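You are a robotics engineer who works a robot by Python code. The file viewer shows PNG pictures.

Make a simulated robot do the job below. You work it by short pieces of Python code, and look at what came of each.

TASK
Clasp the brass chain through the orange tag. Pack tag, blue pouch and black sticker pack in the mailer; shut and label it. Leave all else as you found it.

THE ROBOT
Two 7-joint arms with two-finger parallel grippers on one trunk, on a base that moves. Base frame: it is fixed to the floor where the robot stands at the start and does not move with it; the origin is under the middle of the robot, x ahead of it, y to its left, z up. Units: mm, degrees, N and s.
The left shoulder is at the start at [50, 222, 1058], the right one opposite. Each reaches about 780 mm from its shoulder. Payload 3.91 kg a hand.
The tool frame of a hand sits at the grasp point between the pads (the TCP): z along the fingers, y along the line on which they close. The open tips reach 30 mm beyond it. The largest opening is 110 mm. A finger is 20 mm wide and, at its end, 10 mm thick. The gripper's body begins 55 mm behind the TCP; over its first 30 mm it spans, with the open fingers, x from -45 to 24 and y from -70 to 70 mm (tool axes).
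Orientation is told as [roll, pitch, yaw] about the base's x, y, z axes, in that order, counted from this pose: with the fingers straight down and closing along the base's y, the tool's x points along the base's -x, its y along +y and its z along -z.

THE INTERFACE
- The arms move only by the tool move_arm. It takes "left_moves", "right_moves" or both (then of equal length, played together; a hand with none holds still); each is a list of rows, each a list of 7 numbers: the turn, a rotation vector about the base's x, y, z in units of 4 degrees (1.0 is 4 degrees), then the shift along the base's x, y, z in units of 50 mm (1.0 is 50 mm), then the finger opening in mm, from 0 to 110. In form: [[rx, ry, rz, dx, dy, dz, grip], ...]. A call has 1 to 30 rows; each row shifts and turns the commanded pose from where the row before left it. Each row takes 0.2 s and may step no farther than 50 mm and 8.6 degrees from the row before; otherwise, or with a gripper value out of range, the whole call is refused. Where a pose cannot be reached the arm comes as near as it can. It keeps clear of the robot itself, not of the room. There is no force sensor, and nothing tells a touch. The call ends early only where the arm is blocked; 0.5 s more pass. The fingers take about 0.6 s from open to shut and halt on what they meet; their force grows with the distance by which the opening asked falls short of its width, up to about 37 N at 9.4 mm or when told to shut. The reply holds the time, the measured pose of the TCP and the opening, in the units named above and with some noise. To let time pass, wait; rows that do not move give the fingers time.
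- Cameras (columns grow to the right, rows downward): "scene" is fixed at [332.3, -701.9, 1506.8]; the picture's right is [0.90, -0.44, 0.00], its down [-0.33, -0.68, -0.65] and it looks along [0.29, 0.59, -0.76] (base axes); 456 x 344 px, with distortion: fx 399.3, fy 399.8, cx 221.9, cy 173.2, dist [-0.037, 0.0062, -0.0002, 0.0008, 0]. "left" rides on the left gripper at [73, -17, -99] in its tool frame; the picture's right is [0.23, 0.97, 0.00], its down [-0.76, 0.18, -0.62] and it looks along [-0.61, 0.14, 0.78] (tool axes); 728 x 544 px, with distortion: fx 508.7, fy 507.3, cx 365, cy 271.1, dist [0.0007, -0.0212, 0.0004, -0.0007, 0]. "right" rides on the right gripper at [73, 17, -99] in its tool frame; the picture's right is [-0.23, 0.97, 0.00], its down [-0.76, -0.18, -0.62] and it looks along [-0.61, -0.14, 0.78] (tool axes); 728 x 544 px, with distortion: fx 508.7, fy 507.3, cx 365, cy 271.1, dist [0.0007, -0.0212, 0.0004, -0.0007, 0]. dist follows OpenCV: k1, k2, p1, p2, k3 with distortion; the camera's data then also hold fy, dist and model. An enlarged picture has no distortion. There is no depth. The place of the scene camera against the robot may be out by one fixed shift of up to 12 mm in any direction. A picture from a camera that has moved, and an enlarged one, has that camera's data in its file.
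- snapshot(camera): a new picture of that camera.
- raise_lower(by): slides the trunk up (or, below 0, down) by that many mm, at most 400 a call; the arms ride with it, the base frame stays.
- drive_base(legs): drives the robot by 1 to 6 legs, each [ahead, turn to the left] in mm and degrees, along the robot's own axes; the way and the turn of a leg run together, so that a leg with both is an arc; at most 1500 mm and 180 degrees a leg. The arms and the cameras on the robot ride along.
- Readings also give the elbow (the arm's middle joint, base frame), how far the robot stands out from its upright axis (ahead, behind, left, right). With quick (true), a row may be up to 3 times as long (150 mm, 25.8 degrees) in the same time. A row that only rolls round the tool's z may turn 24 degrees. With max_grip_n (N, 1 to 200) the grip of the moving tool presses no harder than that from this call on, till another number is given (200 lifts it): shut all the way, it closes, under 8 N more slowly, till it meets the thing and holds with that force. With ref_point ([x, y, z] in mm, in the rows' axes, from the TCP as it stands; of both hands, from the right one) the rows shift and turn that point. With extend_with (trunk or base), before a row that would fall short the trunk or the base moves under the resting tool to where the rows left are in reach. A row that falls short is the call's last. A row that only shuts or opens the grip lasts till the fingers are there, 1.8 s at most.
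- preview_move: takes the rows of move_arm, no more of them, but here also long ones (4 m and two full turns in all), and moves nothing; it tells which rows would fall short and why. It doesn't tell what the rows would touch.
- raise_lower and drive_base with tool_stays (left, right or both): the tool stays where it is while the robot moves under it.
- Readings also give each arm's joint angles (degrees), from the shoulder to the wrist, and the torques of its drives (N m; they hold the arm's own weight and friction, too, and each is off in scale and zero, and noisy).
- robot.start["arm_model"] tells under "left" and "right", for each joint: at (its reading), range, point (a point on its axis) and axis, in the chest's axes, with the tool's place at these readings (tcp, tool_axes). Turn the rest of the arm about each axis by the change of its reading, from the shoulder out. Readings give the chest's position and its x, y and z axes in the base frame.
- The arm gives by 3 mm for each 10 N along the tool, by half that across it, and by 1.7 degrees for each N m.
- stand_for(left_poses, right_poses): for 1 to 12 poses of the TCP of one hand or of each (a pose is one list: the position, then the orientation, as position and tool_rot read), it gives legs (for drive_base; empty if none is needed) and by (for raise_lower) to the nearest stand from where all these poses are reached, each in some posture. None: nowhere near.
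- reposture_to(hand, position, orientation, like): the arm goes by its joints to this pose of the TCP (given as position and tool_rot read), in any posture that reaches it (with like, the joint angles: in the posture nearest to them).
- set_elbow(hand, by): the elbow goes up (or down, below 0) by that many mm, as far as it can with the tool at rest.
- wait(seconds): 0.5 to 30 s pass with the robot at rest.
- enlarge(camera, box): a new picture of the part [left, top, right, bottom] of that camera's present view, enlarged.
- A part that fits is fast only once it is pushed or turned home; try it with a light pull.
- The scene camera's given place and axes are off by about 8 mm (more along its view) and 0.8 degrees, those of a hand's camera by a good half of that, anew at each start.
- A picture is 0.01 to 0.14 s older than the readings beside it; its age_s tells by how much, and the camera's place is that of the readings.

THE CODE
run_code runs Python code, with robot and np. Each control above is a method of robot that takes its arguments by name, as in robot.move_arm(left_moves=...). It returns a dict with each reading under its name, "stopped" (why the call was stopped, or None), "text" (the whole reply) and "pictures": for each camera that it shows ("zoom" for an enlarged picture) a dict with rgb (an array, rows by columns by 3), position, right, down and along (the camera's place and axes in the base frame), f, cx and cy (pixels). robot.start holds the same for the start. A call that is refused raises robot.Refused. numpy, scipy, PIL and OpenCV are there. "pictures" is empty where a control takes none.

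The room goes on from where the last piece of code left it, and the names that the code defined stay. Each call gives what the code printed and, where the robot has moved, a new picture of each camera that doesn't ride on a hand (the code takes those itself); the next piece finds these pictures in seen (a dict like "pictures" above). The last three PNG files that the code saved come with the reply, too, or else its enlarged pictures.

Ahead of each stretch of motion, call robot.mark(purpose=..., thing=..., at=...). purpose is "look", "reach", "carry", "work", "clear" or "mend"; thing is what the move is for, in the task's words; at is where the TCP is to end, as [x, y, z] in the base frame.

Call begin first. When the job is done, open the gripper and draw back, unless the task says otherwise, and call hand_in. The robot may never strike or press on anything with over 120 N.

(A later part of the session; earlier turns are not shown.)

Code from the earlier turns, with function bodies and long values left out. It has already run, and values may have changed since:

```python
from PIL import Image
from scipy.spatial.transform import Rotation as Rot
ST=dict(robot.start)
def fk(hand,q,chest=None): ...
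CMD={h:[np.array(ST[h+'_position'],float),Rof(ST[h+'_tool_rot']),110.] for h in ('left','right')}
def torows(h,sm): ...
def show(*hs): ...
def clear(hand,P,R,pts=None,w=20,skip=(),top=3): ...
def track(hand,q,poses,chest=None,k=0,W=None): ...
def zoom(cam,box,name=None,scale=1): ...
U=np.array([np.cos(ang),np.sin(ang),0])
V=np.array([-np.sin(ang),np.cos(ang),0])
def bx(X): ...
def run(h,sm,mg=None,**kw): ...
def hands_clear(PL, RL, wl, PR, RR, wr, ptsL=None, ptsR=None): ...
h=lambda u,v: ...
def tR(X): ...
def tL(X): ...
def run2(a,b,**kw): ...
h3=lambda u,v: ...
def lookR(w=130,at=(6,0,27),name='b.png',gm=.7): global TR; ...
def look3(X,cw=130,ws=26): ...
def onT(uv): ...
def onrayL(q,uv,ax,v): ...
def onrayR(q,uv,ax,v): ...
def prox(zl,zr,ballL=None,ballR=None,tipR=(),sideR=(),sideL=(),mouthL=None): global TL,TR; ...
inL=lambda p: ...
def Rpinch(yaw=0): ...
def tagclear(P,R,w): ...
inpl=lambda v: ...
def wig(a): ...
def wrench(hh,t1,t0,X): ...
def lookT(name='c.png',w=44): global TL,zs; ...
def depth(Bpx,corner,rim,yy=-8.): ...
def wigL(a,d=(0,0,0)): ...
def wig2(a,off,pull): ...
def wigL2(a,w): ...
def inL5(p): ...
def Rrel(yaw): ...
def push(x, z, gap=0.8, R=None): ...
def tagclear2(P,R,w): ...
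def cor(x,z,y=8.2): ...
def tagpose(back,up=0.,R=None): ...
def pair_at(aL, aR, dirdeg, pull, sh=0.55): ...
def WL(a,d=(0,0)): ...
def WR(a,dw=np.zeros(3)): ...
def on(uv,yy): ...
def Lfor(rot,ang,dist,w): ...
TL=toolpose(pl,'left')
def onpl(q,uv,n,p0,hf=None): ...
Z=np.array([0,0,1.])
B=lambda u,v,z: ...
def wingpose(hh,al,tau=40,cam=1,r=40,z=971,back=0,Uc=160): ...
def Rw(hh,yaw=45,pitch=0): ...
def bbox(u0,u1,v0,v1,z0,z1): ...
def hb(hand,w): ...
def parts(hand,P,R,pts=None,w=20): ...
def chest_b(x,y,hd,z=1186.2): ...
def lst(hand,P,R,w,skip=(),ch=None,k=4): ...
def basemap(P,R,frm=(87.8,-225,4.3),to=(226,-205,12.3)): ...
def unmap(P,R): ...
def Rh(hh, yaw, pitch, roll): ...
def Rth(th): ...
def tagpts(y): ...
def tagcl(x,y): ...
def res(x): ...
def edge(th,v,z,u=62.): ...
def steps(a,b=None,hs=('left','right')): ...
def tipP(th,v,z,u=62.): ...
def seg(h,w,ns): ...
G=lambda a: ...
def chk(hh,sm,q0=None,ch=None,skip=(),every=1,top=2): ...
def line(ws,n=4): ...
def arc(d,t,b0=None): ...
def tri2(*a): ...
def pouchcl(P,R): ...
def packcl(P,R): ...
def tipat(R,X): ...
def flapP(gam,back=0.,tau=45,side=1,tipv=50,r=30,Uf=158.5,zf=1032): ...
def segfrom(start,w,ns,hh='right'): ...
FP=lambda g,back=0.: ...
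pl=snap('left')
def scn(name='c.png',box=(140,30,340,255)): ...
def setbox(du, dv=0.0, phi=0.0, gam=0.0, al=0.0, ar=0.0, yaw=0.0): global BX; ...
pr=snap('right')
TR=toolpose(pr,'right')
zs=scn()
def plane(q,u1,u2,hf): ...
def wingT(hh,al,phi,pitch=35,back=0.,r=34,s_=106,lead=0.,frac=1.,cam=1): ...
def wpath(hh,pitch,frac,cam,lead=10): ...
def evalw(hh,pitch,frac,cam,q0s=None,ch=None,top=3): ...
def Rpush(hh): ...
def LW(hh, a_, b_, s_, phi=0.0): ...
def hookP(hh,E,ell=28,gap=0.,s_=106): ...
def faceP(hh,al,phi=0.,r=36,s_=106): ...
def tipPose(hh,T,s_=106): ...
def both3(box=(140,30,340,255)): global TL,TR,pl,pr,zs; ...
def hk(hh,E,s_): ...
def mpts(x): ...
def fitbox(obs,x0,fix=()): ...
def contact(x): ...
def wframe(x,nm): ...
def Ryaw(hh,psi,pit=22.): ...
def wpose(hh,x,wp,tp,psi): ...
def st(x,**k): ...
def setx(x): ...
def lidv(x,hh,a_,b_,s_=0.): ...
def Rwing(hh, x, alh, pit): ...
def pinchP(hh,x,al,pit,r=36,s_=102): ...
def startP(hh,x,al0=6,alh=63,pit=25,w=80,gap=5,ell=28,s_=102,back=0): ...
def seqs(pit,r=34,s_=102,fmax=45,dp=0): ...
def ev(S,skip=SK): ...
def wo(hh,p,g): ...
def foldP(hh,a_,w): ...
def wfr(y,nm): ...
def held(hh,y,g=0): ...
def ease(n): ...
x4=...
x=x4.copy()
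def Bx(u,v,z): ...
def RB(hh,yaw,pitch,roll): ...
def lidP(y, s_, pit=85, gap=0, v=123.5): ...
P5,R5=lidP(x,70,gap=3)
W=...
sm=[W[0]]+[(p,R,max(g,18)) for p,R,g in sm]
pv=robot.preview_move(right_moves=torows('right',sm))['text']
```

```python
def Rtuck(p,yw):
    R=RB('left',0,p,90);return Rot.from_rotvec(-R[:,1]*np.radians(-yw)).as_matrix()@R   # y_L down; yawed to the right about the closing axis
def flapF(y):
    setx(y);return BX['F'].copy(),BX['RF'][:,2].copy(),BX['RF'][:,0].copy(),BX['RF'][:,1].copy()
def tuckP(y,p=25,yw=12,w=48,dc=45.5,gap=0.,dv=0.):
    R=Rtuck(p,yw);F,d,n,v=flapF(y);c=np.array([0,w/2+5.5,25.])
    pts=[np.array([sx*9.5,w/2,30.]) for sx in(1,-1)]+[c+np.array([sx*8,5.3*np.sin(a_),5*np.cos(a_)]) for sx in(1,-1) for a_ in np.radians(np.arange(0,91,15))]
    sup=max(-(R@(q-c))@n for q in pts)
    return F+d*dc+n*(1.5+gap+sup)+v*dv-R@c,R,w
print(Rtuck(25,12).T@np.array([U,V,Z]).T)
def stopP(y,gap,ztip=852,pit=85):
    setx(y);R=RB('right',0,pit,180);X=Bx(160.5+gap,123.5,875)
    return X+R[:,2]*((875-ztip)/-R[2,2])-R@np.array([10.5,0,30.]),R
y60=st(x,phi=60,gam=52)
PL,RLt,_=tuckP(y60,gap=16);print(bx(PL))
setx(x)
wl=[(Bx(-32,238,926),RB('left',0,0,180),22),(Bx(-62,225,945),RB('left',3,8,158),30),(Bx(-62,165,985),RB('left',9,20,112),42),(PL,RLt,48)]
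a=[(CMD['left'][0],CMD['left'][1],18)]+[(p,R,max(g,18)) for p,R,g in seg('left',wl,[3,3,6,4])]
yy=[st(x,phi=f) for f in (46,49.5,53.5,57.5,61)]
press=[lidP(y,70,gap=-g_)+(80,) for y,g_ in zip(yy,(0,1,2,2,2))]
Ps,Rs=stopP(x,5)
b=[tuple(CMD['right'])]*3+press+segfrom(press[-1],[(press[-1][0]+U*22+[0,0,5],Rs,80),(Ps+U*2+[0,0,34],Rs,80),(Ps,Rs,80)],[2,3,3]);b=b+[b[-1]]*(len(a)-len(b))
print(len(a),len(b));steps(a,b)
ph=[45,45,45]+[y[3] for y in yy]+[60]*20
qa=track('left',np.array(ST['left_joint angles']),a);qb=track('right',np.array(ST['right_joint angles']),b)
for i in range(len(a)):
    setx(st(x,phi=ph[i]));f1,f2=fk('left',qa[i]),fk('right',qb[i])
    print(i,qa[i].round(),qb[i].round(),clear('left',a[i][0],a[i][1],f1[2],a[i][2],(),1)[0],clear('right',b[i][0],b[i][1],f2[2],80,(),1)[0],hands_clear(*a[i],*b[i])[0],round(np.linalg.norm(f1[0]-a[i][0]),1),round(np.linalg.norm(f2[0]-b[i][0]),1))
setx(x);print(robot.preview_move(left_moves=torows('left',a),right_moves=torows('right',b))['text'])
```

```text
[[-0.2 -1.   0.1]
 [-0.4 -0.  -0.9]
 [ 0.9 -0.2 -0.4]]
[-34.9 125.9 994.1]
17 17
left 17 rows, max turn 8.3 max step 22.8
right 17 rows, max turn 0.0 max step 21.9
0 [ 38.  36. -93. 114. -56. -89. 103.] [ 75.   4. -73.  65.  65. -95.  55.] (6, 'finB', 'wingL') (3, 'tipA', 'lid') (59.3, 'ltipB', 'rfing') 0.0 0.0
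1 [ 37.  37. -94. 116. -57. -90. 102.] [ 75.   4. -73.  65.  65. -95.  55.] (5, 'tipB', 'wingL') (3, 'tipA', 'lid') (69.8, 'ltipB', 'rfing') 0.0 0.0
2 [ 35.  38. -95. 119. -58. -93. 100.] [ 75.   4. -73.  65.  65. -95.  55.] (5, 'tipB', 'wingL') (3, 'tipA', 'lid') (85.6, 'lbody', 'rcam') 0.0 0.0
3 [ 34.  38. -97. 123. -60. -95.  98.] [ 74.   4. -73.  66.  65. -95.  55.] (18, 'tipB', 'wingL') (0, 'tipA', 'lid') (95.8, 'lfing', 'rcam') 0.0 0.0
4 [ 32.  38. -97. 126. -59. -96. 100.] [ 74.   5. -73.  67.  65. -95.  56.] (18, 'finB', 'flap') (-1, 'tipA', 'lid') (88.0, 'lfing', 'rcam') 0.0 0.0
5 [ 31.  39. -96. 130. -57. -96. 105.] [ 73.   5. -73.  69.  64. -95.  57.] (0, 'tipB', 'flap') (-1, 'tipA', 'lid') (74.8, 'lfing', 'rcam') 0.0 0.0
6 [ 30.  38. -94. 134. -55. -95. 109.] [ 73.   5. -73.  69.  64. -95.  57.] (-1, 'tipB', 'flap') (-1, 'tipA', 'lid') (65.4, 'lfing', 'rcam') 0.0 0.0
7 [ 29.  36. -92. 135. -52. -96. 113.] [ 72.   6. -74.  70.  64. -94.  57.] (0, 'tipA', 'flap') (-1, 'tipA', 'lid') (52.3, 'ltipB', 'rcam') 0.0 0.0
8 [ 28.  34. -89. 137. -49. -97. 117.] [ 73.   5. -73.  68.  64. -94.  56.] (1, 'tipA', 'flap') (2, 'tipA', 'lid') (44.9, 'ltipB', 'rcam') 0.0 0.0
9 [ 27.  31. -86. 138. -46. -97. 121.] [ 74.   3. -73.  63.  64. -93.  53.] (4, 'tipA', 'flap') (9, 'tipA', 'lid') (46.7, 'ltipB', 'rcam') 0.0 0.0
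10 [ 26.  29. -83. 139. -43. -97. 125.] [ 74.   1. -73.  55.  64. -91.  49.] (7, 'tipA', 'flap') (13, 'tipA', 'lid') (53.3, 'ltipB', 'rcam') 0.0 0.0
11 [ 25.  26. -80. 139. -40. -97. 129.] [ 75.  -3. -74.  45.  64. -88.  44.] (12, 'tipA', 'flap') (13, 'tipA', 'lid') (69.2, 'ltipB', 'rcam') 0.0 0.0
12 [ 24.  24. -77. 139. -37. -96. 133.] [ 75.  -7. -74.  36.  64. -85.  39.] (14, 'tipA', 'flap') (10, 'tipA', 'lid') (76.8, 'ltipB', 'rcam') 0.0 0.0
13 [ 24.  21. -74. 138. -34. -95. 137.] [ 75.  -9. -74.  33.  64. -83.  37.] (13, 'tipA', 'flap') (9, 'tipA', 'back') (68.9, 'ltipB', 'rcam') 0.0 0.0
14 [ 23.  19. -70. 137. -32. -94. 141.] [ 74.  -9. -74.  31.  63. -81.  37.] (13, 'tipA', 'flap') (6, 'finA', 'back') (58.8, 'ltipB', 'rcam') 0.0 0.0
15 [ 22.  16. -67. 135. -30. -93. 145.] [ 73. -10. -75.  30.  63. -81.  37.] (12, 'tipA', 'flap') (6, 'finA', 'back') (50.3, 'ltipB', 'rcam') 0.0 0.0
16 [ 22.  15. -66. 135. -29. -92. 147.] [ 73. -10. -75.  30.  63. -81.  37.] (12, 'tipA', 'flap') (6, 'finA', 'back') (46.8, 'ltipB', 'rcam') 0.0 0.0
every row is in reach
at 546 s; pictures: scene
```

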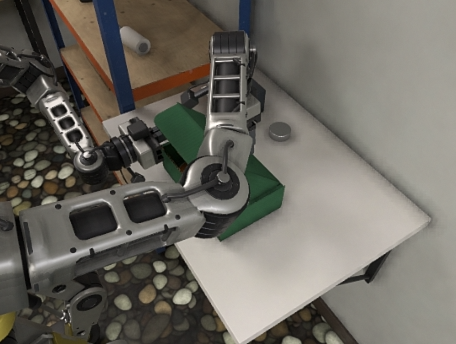

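```python
setx(x)
wl=[(Bx(-44,236,923),RB('left',0,0,180),20),(Bx(-80,196,926),RB('left',0,4,156),24),(Bx(-82,142,966),RB('left',4,15,118),36),(PL+[0,0,2]-U*16,RB('left',8,23,98),46),(PL,RLt,48)]
a=[(CMD['left'][0],CMD['left'][1],18)]+[(p,R,max(g,18)) for p,R,g in seg('left',wl,[3,3,5,3,2])]
steps(a,b)
qa=track('left',np.array(ST['left_joint angles']),a)
for i in range(len(a)):
    setx(st(x,phi=ph[i]));f1=fk('left',qa[i])
    print(i,bx(a[i][0]).round(),qa[i].round(),clear('left',a[i][0],a[i][1],f1[2],a[i][2],(),2),hands_clear(*a[i],*b[i])[0],round(np.linalg.norm(f1[0]-a[i][0]),1))
setx(x);print(robot.preview_move(left_moves=torows('left',a),right_moves=torows('right',b))['text'])
```

```text
left 17 rows, max turn 8.6 max step 27.1
right 17 rows, max turn 0.0 max step 21.9
0 [ 30. 234. 923.] [ 38.  36. -93. 114. -56. -89. 103.] [(6, 'finB', 'wingL'), (6, 'tipB', 'wingL')] (59.3, 'ltipB', 'rfing') 0.0
1 [ 15. 234. 923.] [ 37.  37. -94. 116. -57. -91. 102.] [(6, 'finB', 'wingL'), (6, 'tipB', 'wingL')] (71.8, 'ltipB', 'rfing') 0.0
2 [-12. 234. 923.] [ 35.  37. -96. 120. -59. -93. 100.] [(7, 'tipB', 'wingL'), (10, 'tipA', 'wingL')] (91.7, 'lbody', 'rcam') 0.0
3 [-37. 231. 923.] [ 33.  37. -98. 123. -61. -96.  97.] [(29, 'tipA', 'wingL'), (29, 'tipB', 'wingL')] (100.3, 'lfing', 'rcam') 0.0
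4 [-55. 222. 924.] [ 30.  36. -98. 124. -63. -98. 101.] [(26, 'tipB', 'flap'), (30, 'finB', 'flap')] (94.1, 'ltipB', 'rcam') 0.0
5 [-68. 208. 925.] [ 28.  33. -97. 125. -64. -99. 106.] [(13, 'tipB', 'flap'), (21, 'tipA', 'flap')] (85.6, 'ltipB', 'rcam') 0.0
6 [-78. 194. 927.] [  26.   30.  -97.  125.  -64. -100.  111.] [(13, 'tipB', 'flap'), (16, 'tipA', 'flap')] (79.0, 'ltipB', 'rcam') 0.0
7 [-81. 182. 934.] [  25.   27.  -95.  127.  -62. -101.  115.] [(14, 'tipA', 'flap'), (14, 'tipB', 'flap')] (68.8, 'ltipB', 'rcam') 0.0
8 [-81. 170. 942.] [  24.   25.  -92.  128.  -60. -101.  119.] [(16, 'tipA', 'flap'), (18, 'tipB', 'flap')] (65.6, 'ltipB', 'rcam') 0.0
9 [-82. 159. 951.] [  23.   22.  -90.  130.  -57. -100.  123.] [(18, 'tipA', 'flap'), (25, 'tipB', 'flap')] (70.2, 'ltipB', 'rcam') 0.0
10 [-82. 147. 959.] [  22.   20.  -87.  131.  -55. -100.  127.] [(20, 'tipA', 'flap'), (35, 'tipB', 'flap')] (76.6, 'ltipB', 'rcam') 0.0
11 [-78. 138. 969.] [ 21.  18. -84. 132. -51. -99. 131.] [(20, 'tipA', 'flap'), (37, 'finA', 'flap')] (87.3, 'ltipB', 'rcam') 0.0
12 [-68. 133. 979.] [ 21.  16. -79. 133. -46. -99. 133.] [(17, 'tipA', 'flap'), (32, 'finA', 'flap')] (87.1, 'ltipB', 'rcam') 0.0
13 [-57. 129. 989.] [ 21.  14. -74. 134. -40. -98. 135.] [(16, 'tipA', 'flap'), (30, 'finA', 'flap')] (73.9, 'ltipB', 'rcam') 0.0
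14 [-47. 126. 995.] [ 21.  13. -70. 134. -35. -97. 138.] [(18, 'tipA', 'flap'), (27, 'finA', 'flap')] (60.6, 'ltipB', 'rcam') 0.0
15 [-39. 126. 995.] [ 20.  13. -66. 135. -31. -93. 143.] [(14, 'tipA', 'flap'), (23, 'finA', 'flap')] (51.0, 'ltipB', 'rcam') 0.0
16 [-35. 126. 994.] [ 19.  14. -64. 135. -30. -91. 145.] [(12, 'tipA', 'flap'), (21, 'finA', 'flap')] (46.8, 'ltipB', 'rcam') 0.0
left hand would fall short: row 8, 9, 10 (row 8: the arm would meet the robot's body; short by 13.0 mm and 8.0 degrees; another posture of the arm reaches the last pose; with extend_with the robot looks for a place from which the rows are in reach)
at 546 s; pictures: scene
```

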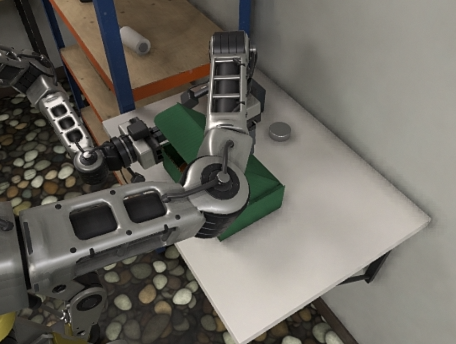

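```python
def mk(u2,v2,z2,y2,u3,v3,z3,y3,delay):
    setx(x)
    wl=[(Bx(-36,236,926),RB('left',0,0,180),20),(Bx(u2,v2,z2),RB('left',y2,5,157),24),(Bx(u3,v3,z3),RB('left',y3,15,122),36),(PL,RLt,48)]
    a=[(CMD['left'][0],CMD['left'][1],18)]+[(p,R,max(g,18)) for p,R,g in seg('left',wl,[3,3,5,5])]
    b=[tuple(CMD['right'])]*delay+press+segfrom(press[-1],[(press[-1][0]+U*22+[0,0,5],Rs,80),(Ps+U*2+[0,0,34],Rs,80),(Ps,Rs,80)],[2,2,3])
    n=max(len(a),len(b));a+=[a[-1]]*(n-len(a));b+=[b[-1]]*(n-len(b));ph=[45]*delay+[y[3] for y in yy]+[60]*20
    qa=track('left',np.array(ST['left_joint angles']),a);cl=[]
    for i in range(n):
        setx(st(x,phi=ph[i]));cl.append(clear('left',a[i][0],a[i][1],None,a[i][2],(),1)[0][0])
    setx(x);return a,b,cl,max(q[3] for q in qa),min(hands_clear(*p,*q)[0][0] for p,q in zip(a[5:],b[5:]))
for par in [(-58,205,948,0,-58,155,992,6,5),(-62,205,945,0,-62,155,988,8,5),(-64,210,945,2,-66,160,985,10,4),(-56,200,950,0,-54,150,995,6,6)]:
    a,b,cl,q4,hc=mk(*par);print(par,len(a),cl,round(q4),hc);steps(a,b);print(robot.preview_move(left_moves=torows('left',a),right_moves=torows('right',b))['text'][:150])
```

```text
(-58, 205, 948, 0, -58, 155, 992, 6, 5) 17 [6, 6, 6, 23, 32, 19, 3, 1, -1, 15, 17, 21, 21, 17, 15, 13, 12] 136 19.8
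left 17 rows, max turn 8.4 max step 24.2
right 17 rows, max turn 0.0 max step 26.7
every row is in reach
(-62, 205, 945, 0, -62, 155, 988, 8, 5) 17 [6, 6, 6, 23, 33, 21, 7, 4, 3, 13, 15, 19, 19, 16, 14, 12, 12] 137 25.0
left 17 rows, max turn 8.4 max step 24.2
right 17 rows, max turn 0.0 max step 26.7
every row is in reach
(-64, 210, 945, 2, -66, 160, 985, 10, 4) 17 [6, 6, 6, 23, 30, 10, 4, 2, 6, 10, 14, 18, 18, 16, 13, 12, 12] 138 36.0
left 17 rows, max turn 8.4 max step 24.2
right 17 rows, max turn 0.0 max step 26.7
every row is in reach
(-56, 200, 950, 0, -54, 150, 995, 6, 6) 18 [6, 6, 6, 23, 32, 21, 10, 3, -1, 7, 21, 23, 22, 18, 15, 13, 12, 12] 135 8.6
left 18 rows, max turn 8.4 max step 24.2
right 18 rows, max turn 0.0 max step 26.7
every row is in reach
at 546 s; pictures: scene
```

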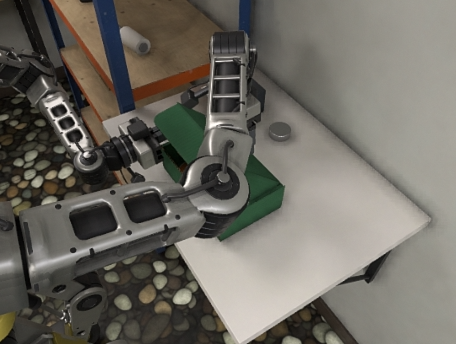

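```python
for par in [(-72,215,942,4,-72,165,984,12,4),(-72,220,945,2,-70,170,988,10,5),(-70,225,950,0,-68,175,992,8,5),(-75,225,945,3,-74,170,986,12,3)]:
    a,b,cl,q4,hc=mk(*par);print(par,len(a),cl,round(q4),hc);steps(a);print(robot.preview_move(left_moves=torows('left',a),right_moves=torows('right',b))['text'][:150])
```

```text
(-72, 215, 942, 4, -72, 165, 984, 12, 4) 17 [6, 6, 6, 23, 31, 14, 10, 9, 9, 13, 17, 20, 19, 16, 14, 12, 12] 140 43.0
left 17 rows, max turn 8.4 max step 24.2
every row is in reach
(-72, 220, 945, 2, -70, 170, 988, 10, 5) 17 [6, 6, 6, 23, 33, 24, 16, 13, 10, 17, 19, 22, 21, 18, 15, 13, 12] 140 33.0
left 17 rows, max turn 8.4 max step 24.2
every row is in reach
(-70, 225, 950, 0, -68, 175, 992, 8, 5) 17 [6, 6, 6, 23, 31, 20, 13, 12, 10, 20, 21, 25, 23, 19, 16, 13, 12] 140 30.2
left 17 rows, max turn 8.4 max step 24.2
every row is in reach
(-75, 225, 945, 3, -74, 170, 986, 12, 3) 17 [6, 6, 6, 22, 19, 2, 9, 10, 12, 16, 20, 22, 21, 18, 15, 13, 12] 141 46.8
left 17 rows, max turn 8.4 max step 24.2
every row is in reach
at 546 s; pictures: scene
```

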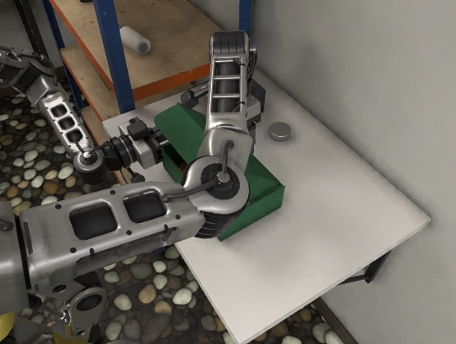

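```python
a,b,cl,q4,hc=mk(-72,220,945,2,-70,170,988,10,5);AA,BB=a,b
robot.mark(purpose='work',thing='mailer lid',at=[float(v) for v in b[9][0]])
run2(a[:10],b[:10],max_grip_n=200);both3()
```

```text
t 548.2
left p [ 415.3 -133.3  972.7] err [-0.4  1.5  0.9] rerr [ 0.  -0.2  0. ] w 29.1 q [27.7, 31.2, -89.8, 137.9, -50.9, -97.0, 120.8] elb [236.3, 145.9, 954.8]
right p [ 599.9 -179.4  940.1] err [ 1.9 -1.5  0.8] rerr [ 0.  -0.4 -0. ] w 79.8 q [72.8, 6.0, -74.9, 69.8, 64.7, -93.2, 57.5] elb [444.9, -430.9, 1107.9]
L [-70.9 185.7 974.5] [-71.7 185.3 971.8] R [108.7 121.6 940.4] [105.2 123.7 939.3]
at 548 s; pictures: scene, a.png, b.png, c.png
```

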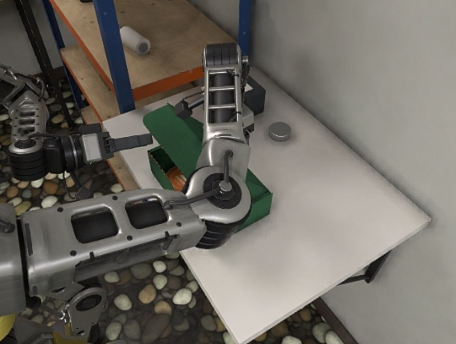

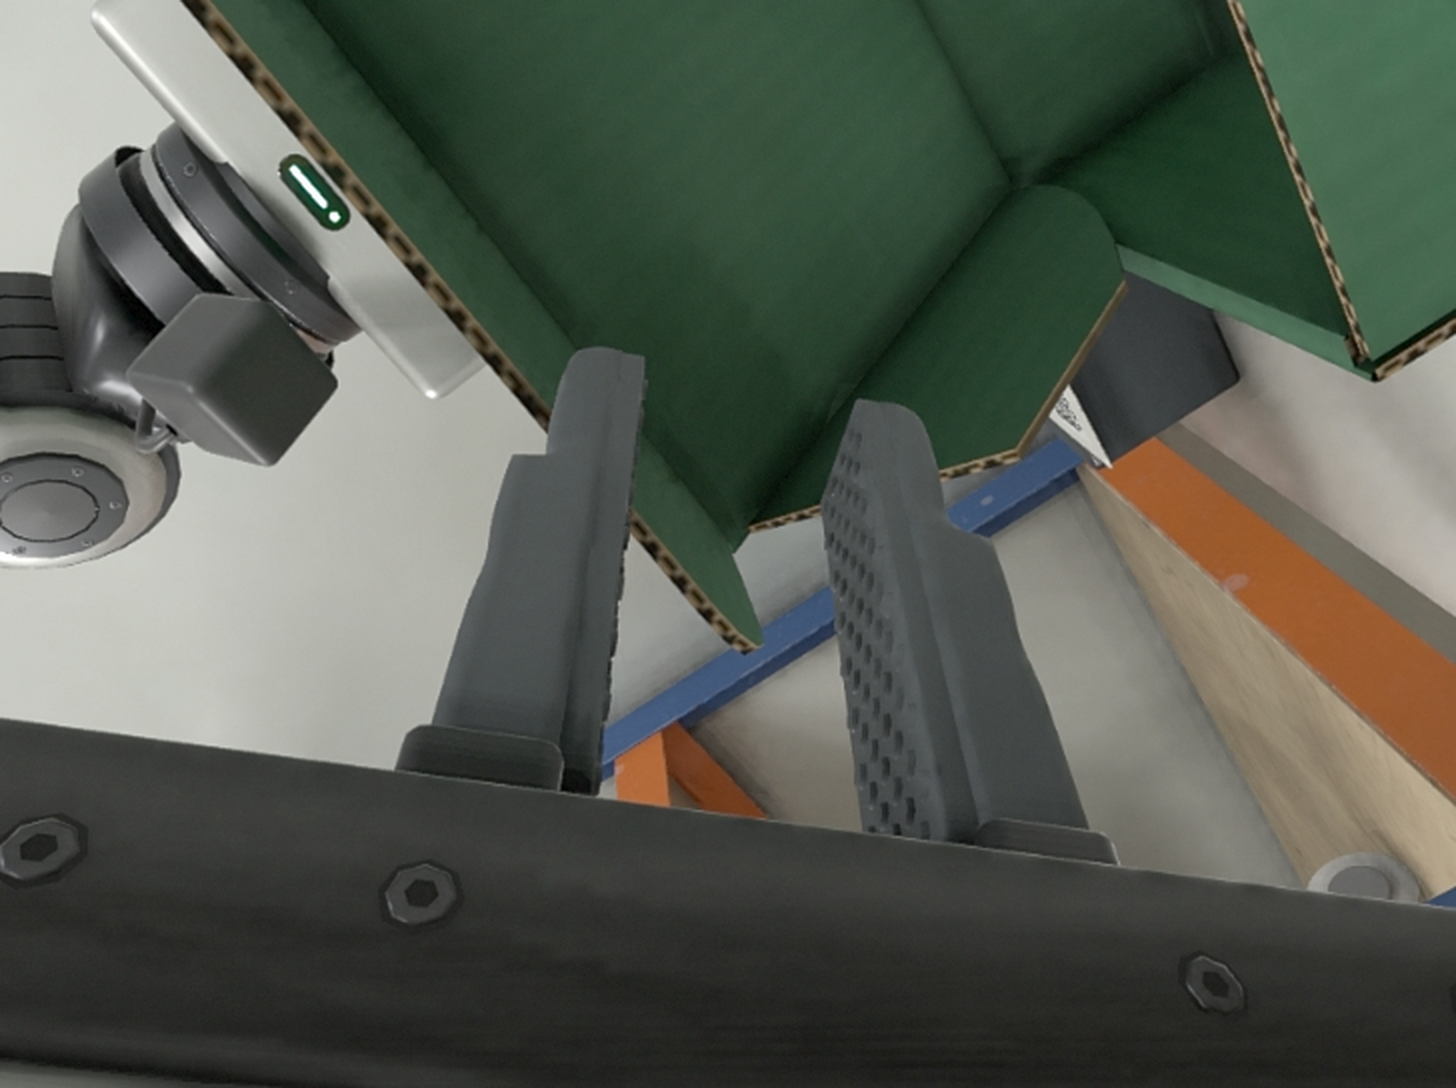

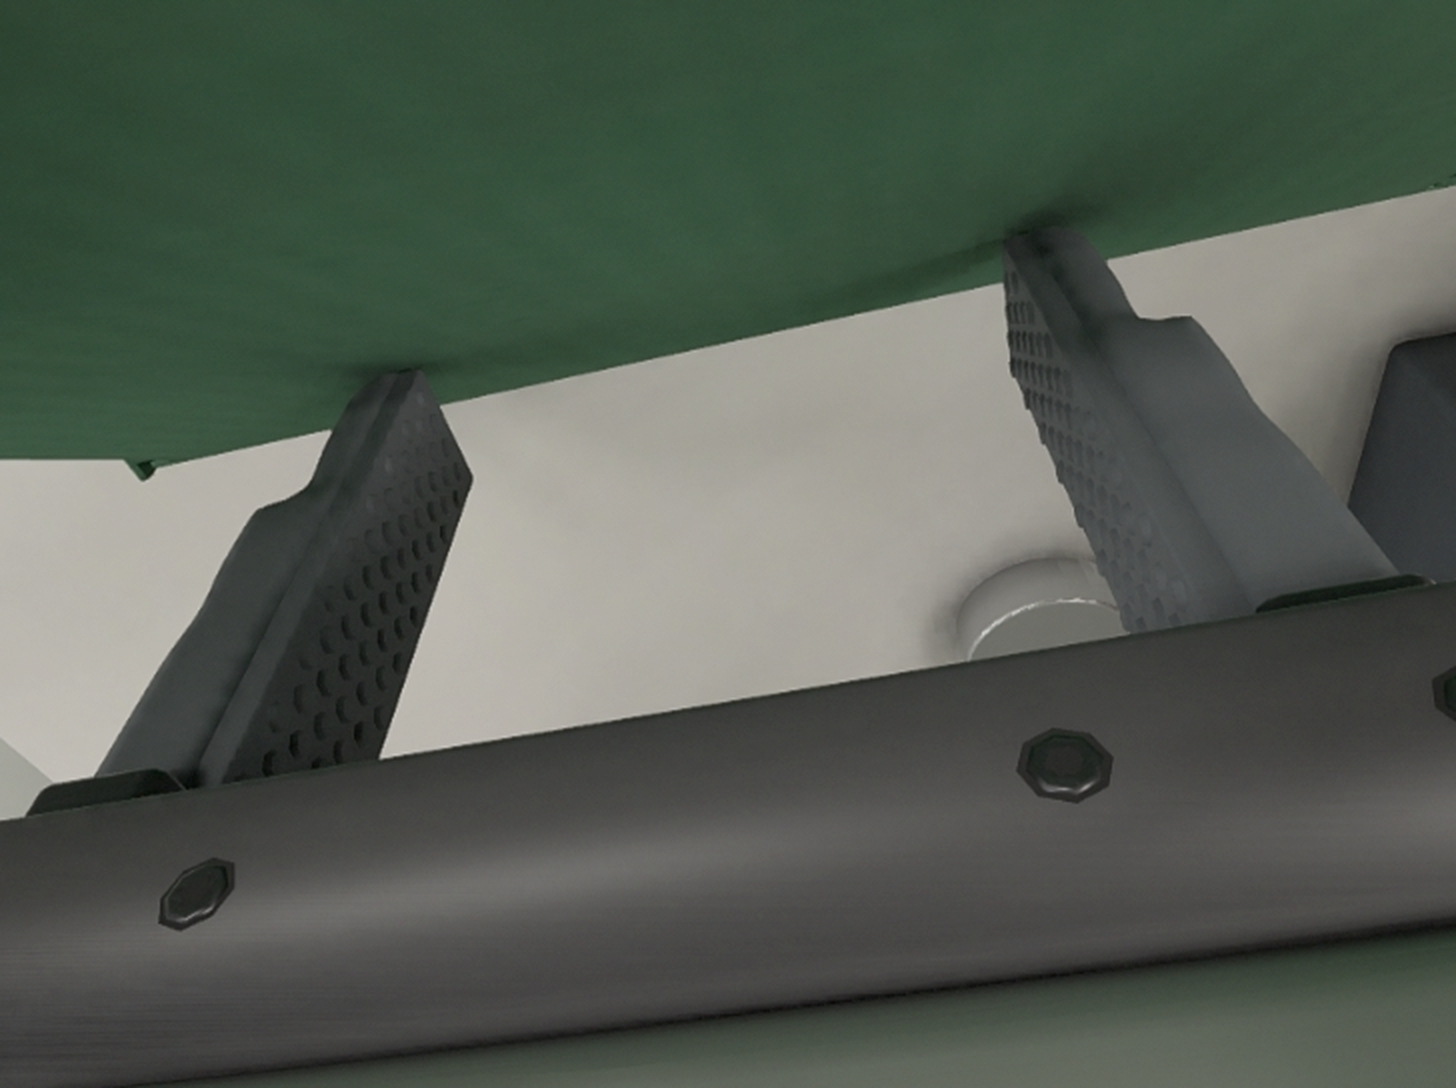

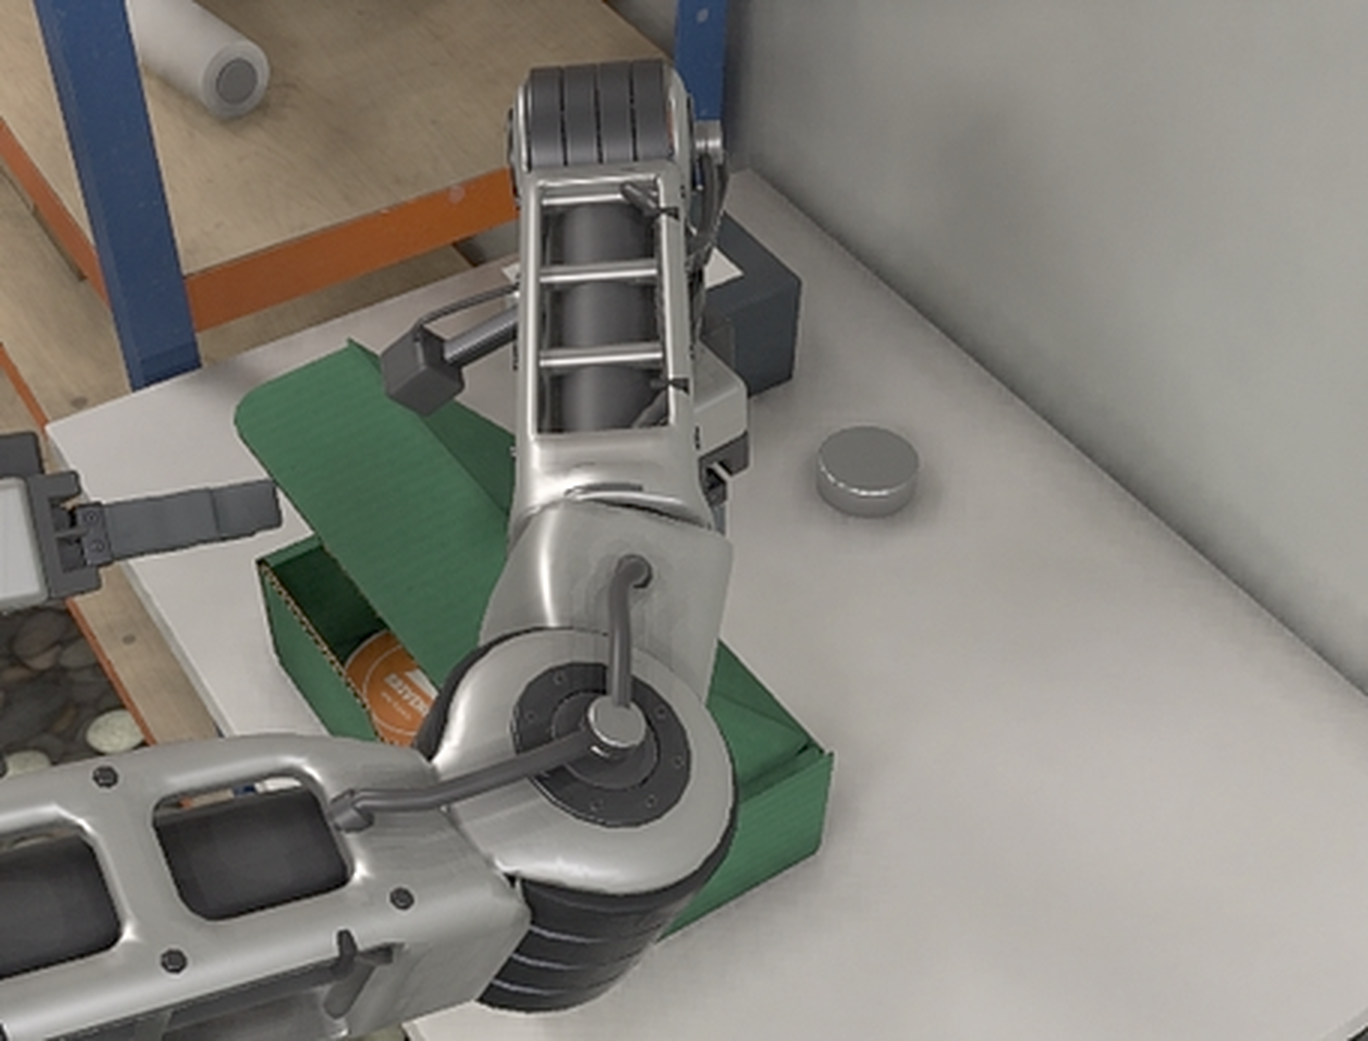

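```python
x5=fitbox([(pl,h,dict(wlL=(1125,282),wtL=(1020,455),ctL=(750,528),FL=(1376,380),fL=(733,552))),(pr,h,dict(BR=(143,479))),(zs,h3,dict(FL=(260,561),FLb=(278,660),BR=(832,755),BRb=(817,851),fL=(349,345),ftL=(240,428)))],st(x,du=-30),fix=(6,))
setx(x5);m=mpts(x5);print('ftL in tool',tL(m['ftL']).round(),'left clear',clear('left',*TL,None,29,(),3))
X=TR[0]+TR[1]@np.array([10,0,30.]);print('right tip in lid frame',((X-BX['H'])@BX['RL']).round(1))
print(ST['right_joint torques'] if 'right_joint torques' in ST else [k for k in ST if 'torq' in k])
```

```text
du dv yaw phi gam aL aR [-26.5  -1.2   1.3  40.5  54.   88.5  91. ]
{'wlL0': 1.1, 'wtL1': 1.6, 'ctL2': 1.2, 'FL3': 1.9, 'fL4': 2.6, 'BR5': 2.4, 'FL6': 0.9, 'FLb7': 1.4, 'BR8': 1.1, 'BRb9': 1.0, 'fL10': 2.9, 'ftL11': 0.0}
ftL in tool [-34.   9.  27.] left clear [(2, 'tipB', 'flap'), (18, 'finB', 'flap'), (21, 'tipA', 'flap')]
right tip in lid frame [ 1.  -3.8 44.6]
[11.61, -1.34, 3.39, 1.52, 0.55, -0.3, 0.18]
at 548 s; pictures: none, as the robot has not moved
```

```python
x=x5.copy();x[5]=x[6]=89;setx(x)
F,d,n,v=flapF(x)
for nm,c in (('upper',[0,-20,30]),('lower',[0,20,30])):
    for sx in(-10,10):
        X=TL[0]+TL[1]@(np.array(c)+[sx,0,0])-F;print(nm,sx,'d',round(X@d,1),'n',round(X@n,1),'v',round(X@v,1))
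ql=np.array(ST['left_joint angles'])
for p,yw in ((25,12),(18,12),(18,20)):
    print('p',p,'yw',yw);prev=CMD['left'];q=ql;rows=[]
    for f,g,w in ((40.5,54,20),(58,72,30),(60,90,40),(61,107,40),(70,105,34)):
        y=st(x,phi=f,gam=g);t=tuckP(y,p,yw,w,38,dv=10);s_=segfrom(prev,[t],[7],'left');rows+=s_;q=track('left',q,s_)[-1];prev=t;f1=fk('left',q)
        print(f,g,bx(t[0]).round(),q.round(),clear('left',t[0],t[1],f1[2],w,('flap',),2),round(np.linalg.norm(f1[0]-t[0]),1))
    print(robot.preview_move(left_moves=torows('left',rows[6::7]))['text'][:200])
setx(x)
z=zoom('left',[230,150,430,340]);Image.fromarray(G(z['rgb'])).resize((z['rgb'].shape[1]*2,z['rgb'].shape[0]*2),Image.LANCZOS).save('a.png')
z=zoom('scene',[140,100,220,160]);Image.fromarray(G(z['rgb'])).resize((z['rgb'].shape[1]*3,z['rgb'].shape[0]*3),Image.LANCZOS).save('b.png')
```

```text
upper -10 d 66.5 n 2.1 v 53.4
upper 10 d 72.0 n -11.5 v 39.8
lower -10 d 71.2 n -25.0 v 82.5
lower 10 d 76.7 n -38.6 v 68.9
p 25 yw 12
40.5 54 [ -25.  138. 1021.] [ 25.  15. -63. 137. -24. -95. 144.] [(30, 'tipA', 'lid'), (33, 'tipB', 'lid')] 0.0
58 72 [-49. 137. 967.] [ 18.  20. -70. 135. -33. -88. 152.] [(17, 'tipB', 'lid'), (29, 'tipA', 'lid')] 0.0
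60 90 [-41. 137. 957.] [ 18.  21. -69. 132. -33. -86. 153.] [(8, 'tipB', 'lid'), (22, 'finB', 'lid')] 0.0
61 107 [-34. 137. 948.] [ 18.  21. -69. 131. -32. -84. 155.] [(5, 'tipB', 'lid'), (11, 'finB', 'lid')] 0.0
70 105 [-41. 137. 921.] [ 16.  23. -71. 128. -36. -80. 158.] [(-1, 'tipB', 'lid'), (6, 'finB', 'lid')] 0.0
every row is in reach
p 18 yw 12
40.5 54 [ -28.  138. 1019.] [ 25.  18. -68. 136. -33. -90. 149.] [(30, 'tipA', 'lid'), (36, 'tipB', 'lid')] 0.0
58 72 [-52. 137. 965.] [ 19.  22. -75. 133. -42. -85. 157.] [(21, 'tipB', 'lid'), (29, 'tipA', 'lid')] 0.0
60 90 [-45. 137. 955.] [ 19.  23. -75. 131. -42. -83. 159.] [(12, 'tipB', 'lid'), (27, 'finB', 'lid')] 0.0
61 107 [-37. 137. 946.] [ 19.  23. -74. 129. -42. -81. 160.] [(5, 'tipB', 'lid'), (16, 'finB', 'lid')] 0.0
70 105 [-44. 137. 920.] [ 17.  24. -76. 125. -45. -78. 165.] [(-1, 'tipB', 'lid'), (8, 'tipA', 'front')] 0.0
every row is in reach
p 18 yw 20
40.5 54 [ -27.  141. 1019.] [ 26.  26. -67. 139. -25. -81. 152.] [(29, 'tipA', 'lid'), (35, 'tipB', 'lid')] 0.0
58 72 [-52. 140. 966.] [ 19.  29. -73. 136. -37. -75. 159.] [(21, 'tipB', 'lid'), (28, 'tipA', 'lid')] 0.0
60 90 [-45. 140. 955.] [ 19.  30. -73. 134. -37. -73. 161.] [(12, 'tipB', 'lid'), (26, 'finB', 'lid')] 0.0
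61 107 [-38. 141. 946.] [ 19.  30. -73. 131. -37. -71. 162.] [(5, 'tipB', 'lid'), (15, 'finB', 'lid')] 0.0
70 105 [-45. 140. 919.] [ 17.  31. -75. 128. -42. -68. 166.] [(-1, 'tipB', 'lid'), (8, 'tipA', 'front')] 0.0
every row is in reach
at 548 s; pictures: scene, a.png, b.png
```

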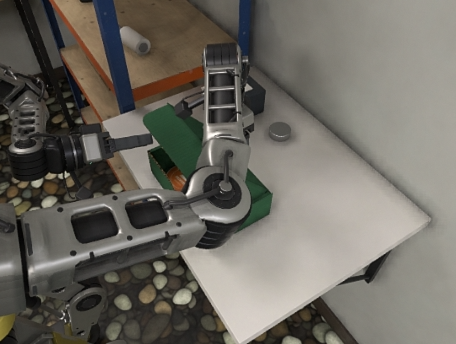

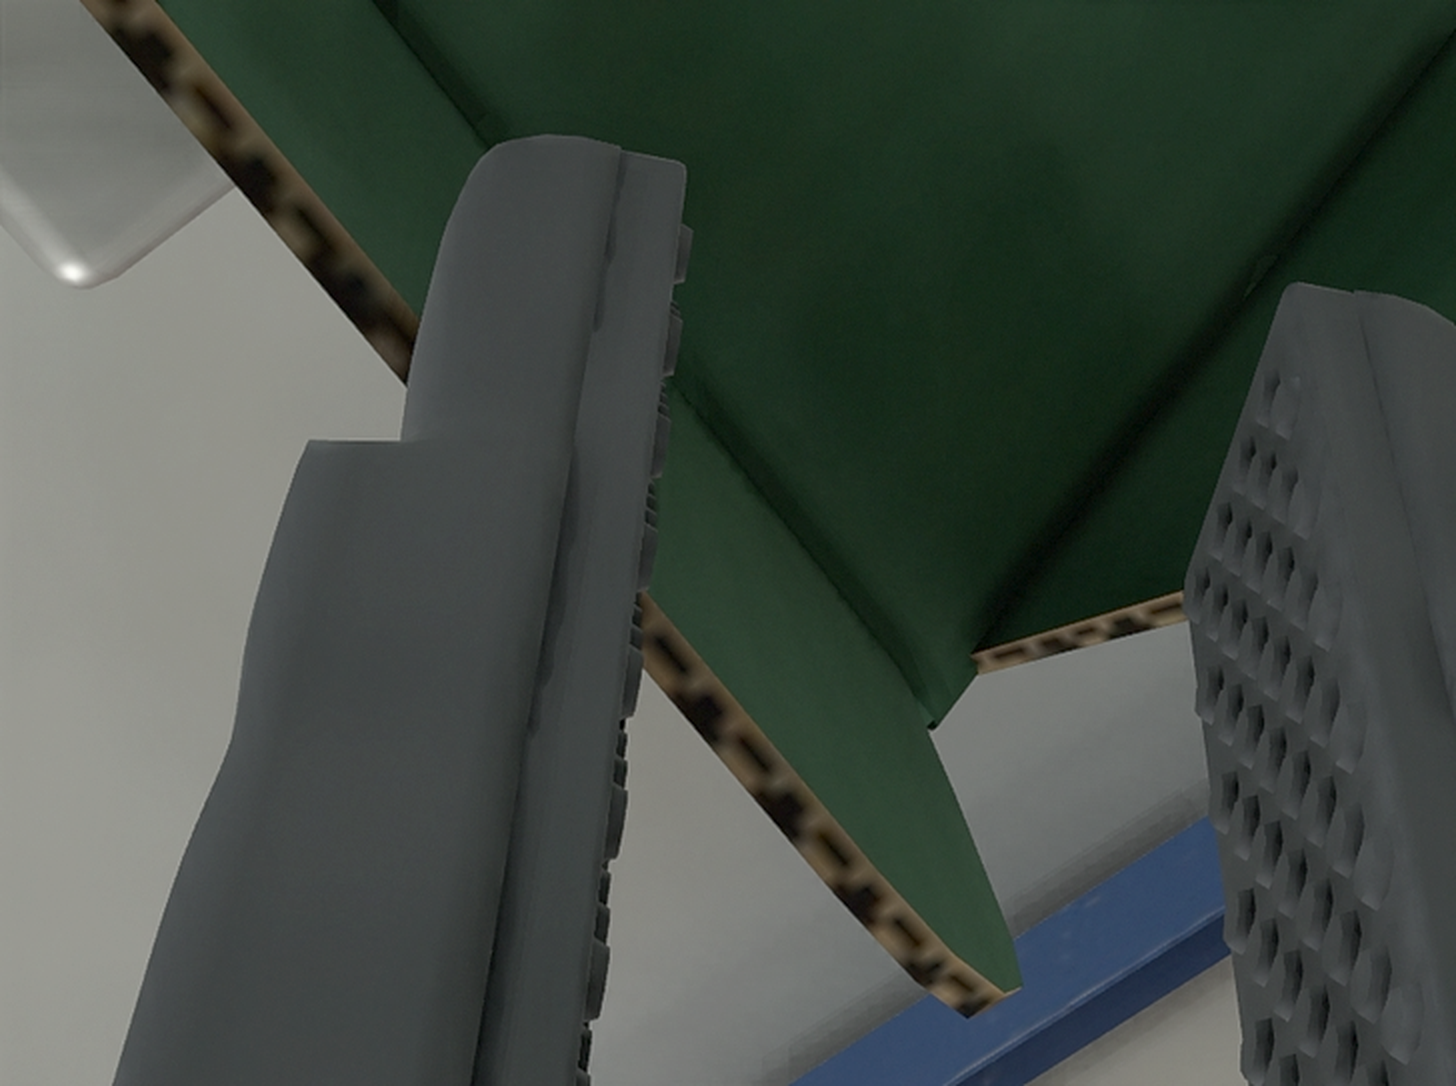

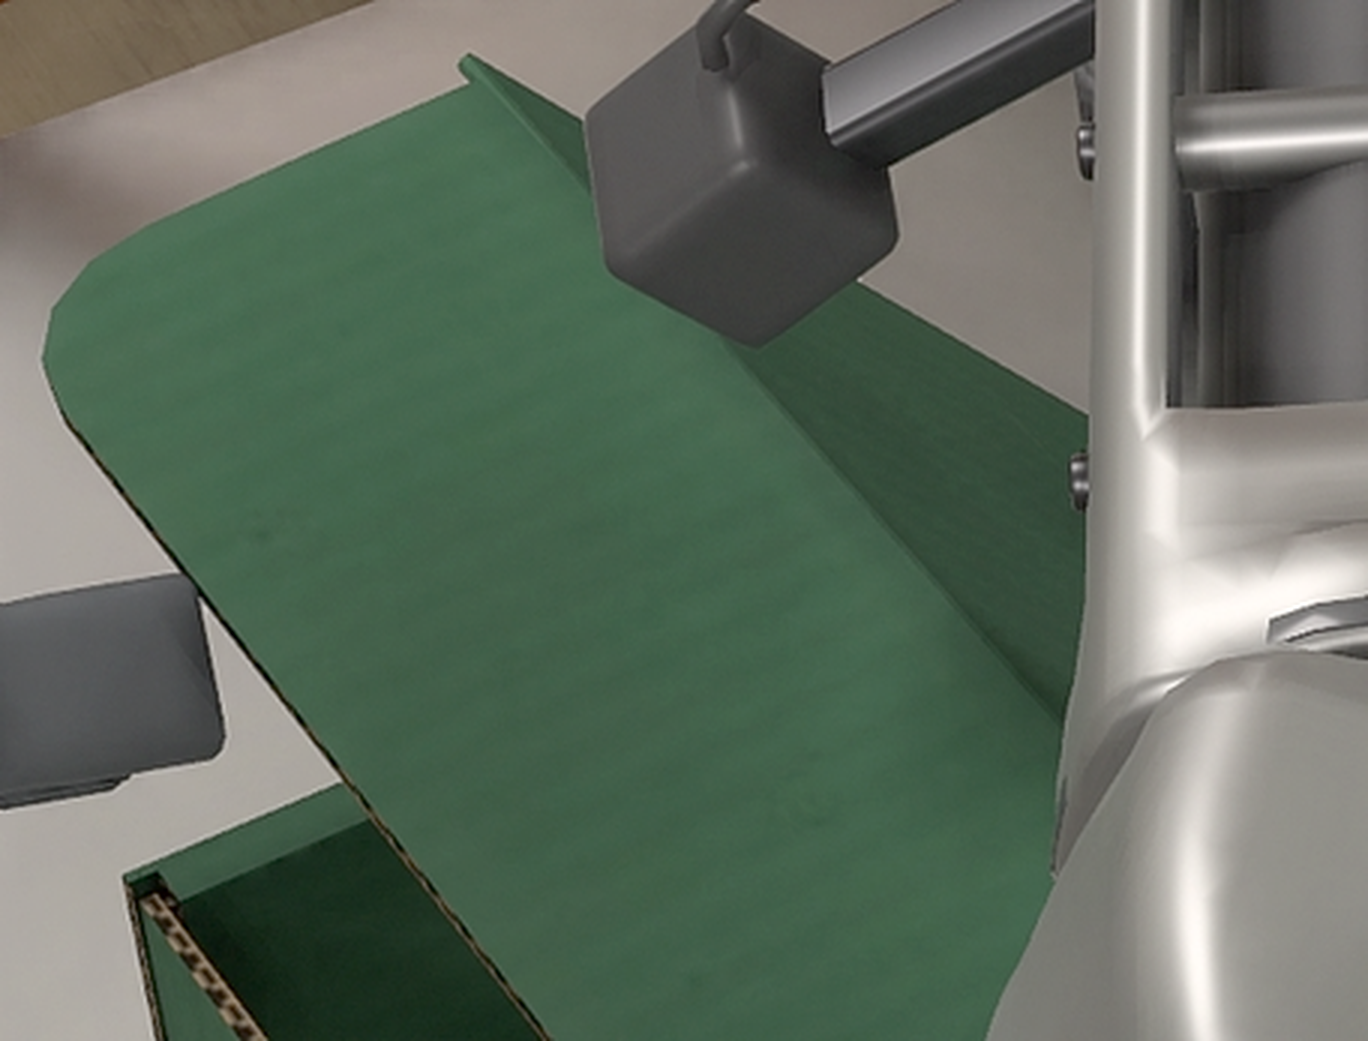

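```python
setx(x);PT,YW=23,10
def RBr(pit): # right hand, camera toward the robot, any pitch round 90
    return Rot.from_rotvec(BX['Rz'][:,1]*np.radians(pit-85)).as_matrix()@RB('right',0,85,180)
def stopP(y,gap,ztip=860,pit=90):
    setx(y);R=RBr(pit);X=Bx(160.5+gap,123.5,ztip);return X-R@np.array([10,0,30.]),R
y0=x.copy()
T0=tuckP(y0,PT,YW,16,36,gap=1,dv=8)
wl=[(B(-82,173,984),RB('left',3,7,128),12),(B(-74,155,1013),RB('left',4,8,113),8),(B(-48,140,1024),RB('left',8,17,99),12),T0]
a=seg('left',wl,[2,3,2,2]);sts=[y0]*len(a)
ph1=[(41.5,61,16),(44,66,16),(48,68,20),(52,70,24),(55.5,71,28),(58,72,32)]
for f,g,w in ph1:
    y=st(x,phi=f,gam=g);a.append(tuckP(y,PT,YW,w,37,gap=-1,dv=8));sts.append(y)
setx(x);Xt=CMD['right'][0]+CMD['right'][1]@[10,0,30.]
b=[(Xt-RBr(85+13*t)@[10,0,30.],RBr(85+13*t),80) for t in ease(5)]
b=[tuple(CMD['right'])]*2+b+[b[-1]]*2
Ps,Rs=stopP(x,4)
b+=segfrom(b[-1],[(Ps+[0,0,45]-U*6,RBr(93),92),(Ps+[0,0,22]+U*1,RBr(91),100),(Ps,Rs,100)],[3,1,2])
print(len(a),len(b));steps(a,b)
def rep(a,b,sts):
    qa=track('left',np.array(ST['left_joint angles']),a);qb=track('right',np.array(ST['right_joint angles']),b)
    for i in range(len(a)):
        setx(sts[i]);f1,f2=fk('left',qa[i]),fk('right',qb[i])
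        print(i,bx(a[i][0]).round(),qa[i].round(),qb[i].round(),clear('left',a[i][0],a[i][1],f1[2],a[i][2],(),1)[0],clear('right',b[i][0],b[i][1],f2[2],b[i][2],(),1)[0],hands_clear(*a[i],*b[i])[0],round(np.linalg.norm(f1[0]-a[i][0]),1),round(np.linalg.norm(f2[0]-b[i][0]),1))
    setx(x);t=robot.preview_move(left_moves=torows('left',a),right_moves=torows('right',b))['text'];print(t);return t
rep(a,b,sts)
```

```text
15 15
left 15 rows, max turn 9.2 max step 16.7
right 15 rows, max turn 3.1 max step 19.6
0 [-75. 181. 976.] [ 27.  29. -90. 137. -54. -98. 122.] [ 73.   6. -75.  70.  65. -93.  58.] (6, 'tipB', 'flap') (1, 'tipA', 'lid') (34.4, 'ltipB', 'rcam') 0.0 0.0
1 [-80. 175. 983.] [  26.   26.  -91.  135.  -58. -100.  125.] [ 73.   6. -75.  70.  65. -93.  58.] (12, 'tipB', 'flap') (1, 'tipA', 'lid') (37.8, 'ltipB', 'rcam') 0.0 0.0
2 [-80. 168. 992.] [  25.   24.  -89.  135.  -59. -100.  128.] [ 73.   5. -74.  68.  66. -94.  56.] (13, 'tipA', 'flap') (1, 'tipA', 'lid') (40.1, 'ltipB', 'rcam') 0.0 0.0
3 [ -77.  161. 1003.] [  25.   22.  -87.  136.  -57. -100.  130.] [ 73.   4. -74.  63.  68. -95.  54.] (11, 'tipA', 'flap') (1, 'tipA', 'lid') (42.5, 'ltipB', 'rcam') 0.0 0.0
4 [ -71.  154. 1013.] [  25.   19.  -84.  136.  -55. -100.  133.] [ 74.   2. -73.  59.  70. -97.  51.] (8, 'tipA', 'flap') (1, 'tipA', 'lid') (42.5, 'ltipB', 'rcam') 0.0 0.0
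5 [ -58.  146. 1020.] [ 25.  17. -78. 137. -46. -99. 135.] [ 74.  -0. -73.  53.  72. -98.  48.] (5, 'tipA', 'flap') (1, 'tipA', 'lid') (34.8, 'ltipB', 'rcam') 0.0 0.0
6 [ -44.  140. 1022.] [ 25.  15. -72. 137. -38. -98. 139.] [ 75.  -1. -73.  50.  73. -99.  47.] (4, 'tipA', 'flap') (1, 'tipA', 'lid') (23.0, 'ltipB', 'rcam') 0.0 0.0
7 [ -30.  136. 1021.] [ 24.  14. -66. 136. -32. -96. 142.] [ 75.  -1. -73.  50.  73. -99.  47.] (0, 'tipA', 'flap') (1, 'tipA', 'lid') (9.5, 'ltipB', 'rcam') 0.0 0.0
8 [ -24.  135. 1020.] [ 24.  13. -64. 136. -29. -95. 144.] [ 75.  -1. -73.  50.  73. -99.  47.] (-1, 'tipA', 'flap') (1, 'tipA', 'lid') (6.0, 'ltipB', 'rcam') 0.0 0.0
9 [ -28.  135. 1011.] [ 23.  14. -65. 135. -30. -94. 145.] [ 75.  -2. -73.  49.  72. -98.  46.] (-1, 'tipA', 'flap') (1, 'tipA', 'lid') (15.8, 'ltipB', 'rcam') 0.0 0.0
10 [ -32.  135. 1001.] [ 21.  15. -66. 135. -32. -93. 147.] [ 76.  -3. -73.  46.  71. -96.  44.] (-1, 'tipA', 'flap') (11, 'tipA', 'lid') (28.2, 'ltipB', 'rcam') 0.0 0.0
11 [-38. 134. 992.] [ 20.  16. -68. 134. -34. -92. 148.] [ 76.  -4. -74.  44.  70. -93.  43.] (-1, 'tipA', 'flap') (16, 'tipA', 'lid') (38.0, 'ltipB', 'rcam') 0.0 0.0
12 [-43. 134. 982.] [ 19.  17. -69. 134. -35. -91. 150.] [ 74.  -4. -75.  43.  68. -90.  42.] (-1, 'tipA', 'flap') (6, 'tipA', 'lid') (41.9, 'ltipB', 'rcam') 0.0 0.0
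13 [-46. 134. 973.] [ 18.  17. -70. 133. -37. -90. 151.] [ 73.  -5. -76.  42.  67. -88.  42.] (-1, 'tipA', 'flap') (5, 'tipA', 'back') (44.3, 'ltipB', 'rcam') 0.0 0.0
14 [-48. 134. 967.] [ 17.  18. -71. 133. -37. -89. 152.] [ 72.  -5. -76.  42.  67. -87.  42.] (-1, 'tipA', 'flap') (4, 'finA', 'back') (44.7, 'ltipB', 'rcam') 0.0 0.0
left hand would fall short: row 3 (row 3: the arm would meet the robot's body; short by 11.0 mm and 5.0 degrees; another posture of the arm reaches the last pose; with extend_with the robot looks for a place from which the rows are in reach)
at 548 s; pictures: scene
```

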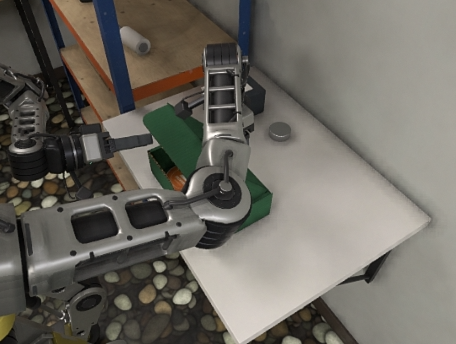

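```python
def mk2(u1,v1,y1,p1,u2,v2,y2,p2):
    setx(x);T0=tuckP(y0,PT,YW,8,37,gap=1,dv=8)
    wl=[(B(u1,v1,984),RB('left',y1,p1,128),12),(B(u2,v2,1013),RB('left',y2,p2,112),8),(B(-48,140,1022),RB('left',10,18,100),8),T0]
    a=seg('left',wl,[2,3,2,2]);sts=[y0]*len(a)
    for f,g,w in [(41.5,61,8),(44,66,12),(48,68,18),(52,70,24),(55.5,71,28),(58,72,32)]:
        y=st(x,phi=f,gam=g);a.append(tuckP(y,PT,YW,w,37,gap=-1,dv=8));sts.append(y)
    return a,sts
for par in [(-79,178,9,9,-73,160,10,12),(-78,180,10,8,-73,165,11,10),(-78,180,12,10,-72,165,13,12)]:
    a,sts=mk2(*par);setx(x);steps(a)
    print([clear('left',p,R,None,g,(),1)[0][0] for p,R,g in a[:8]],[round(q[3]) for q in track('left',np.array(ST['left_joint angles']),a)],min(hands_clear(*p,*q)[0][0] for p,q in zip(a[5:10],b[5:10])))
    print(robot.preview_move(left_moves=torows('left',a),right_moves=torows('right',b))['text'][:160])
```

```text
left 15 rows, max turn 8.3 max step 17.2
[5, 9, 10, 9, 8, 4, 5, 1] [138, 139, 140, 141, 141, 140, 138, 136, 136, 135, 135, 134, 134, 133, 133] 14.5
every row is in reach
left 15 rows, max turn 8.3 max step 18.5
[5, 9, 9, 8, 7, 5, 5, 1] [138, 139, 140, 141, 141, 140, 138, 136, 136, 135, 135, 134, 134, 133, 133] 14.5
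every row is in reach
left 15 rows, max turn 8.3 max step 18.3
[5, 8, 8, 7, 7, 4, 5, 1] [138, 140, 141, 142, 143, 140, 138, 136, 136, 135, 135, 134, 134, 133, 133] 14.5
every row is in reach
at 548 s; pictures: scene
```

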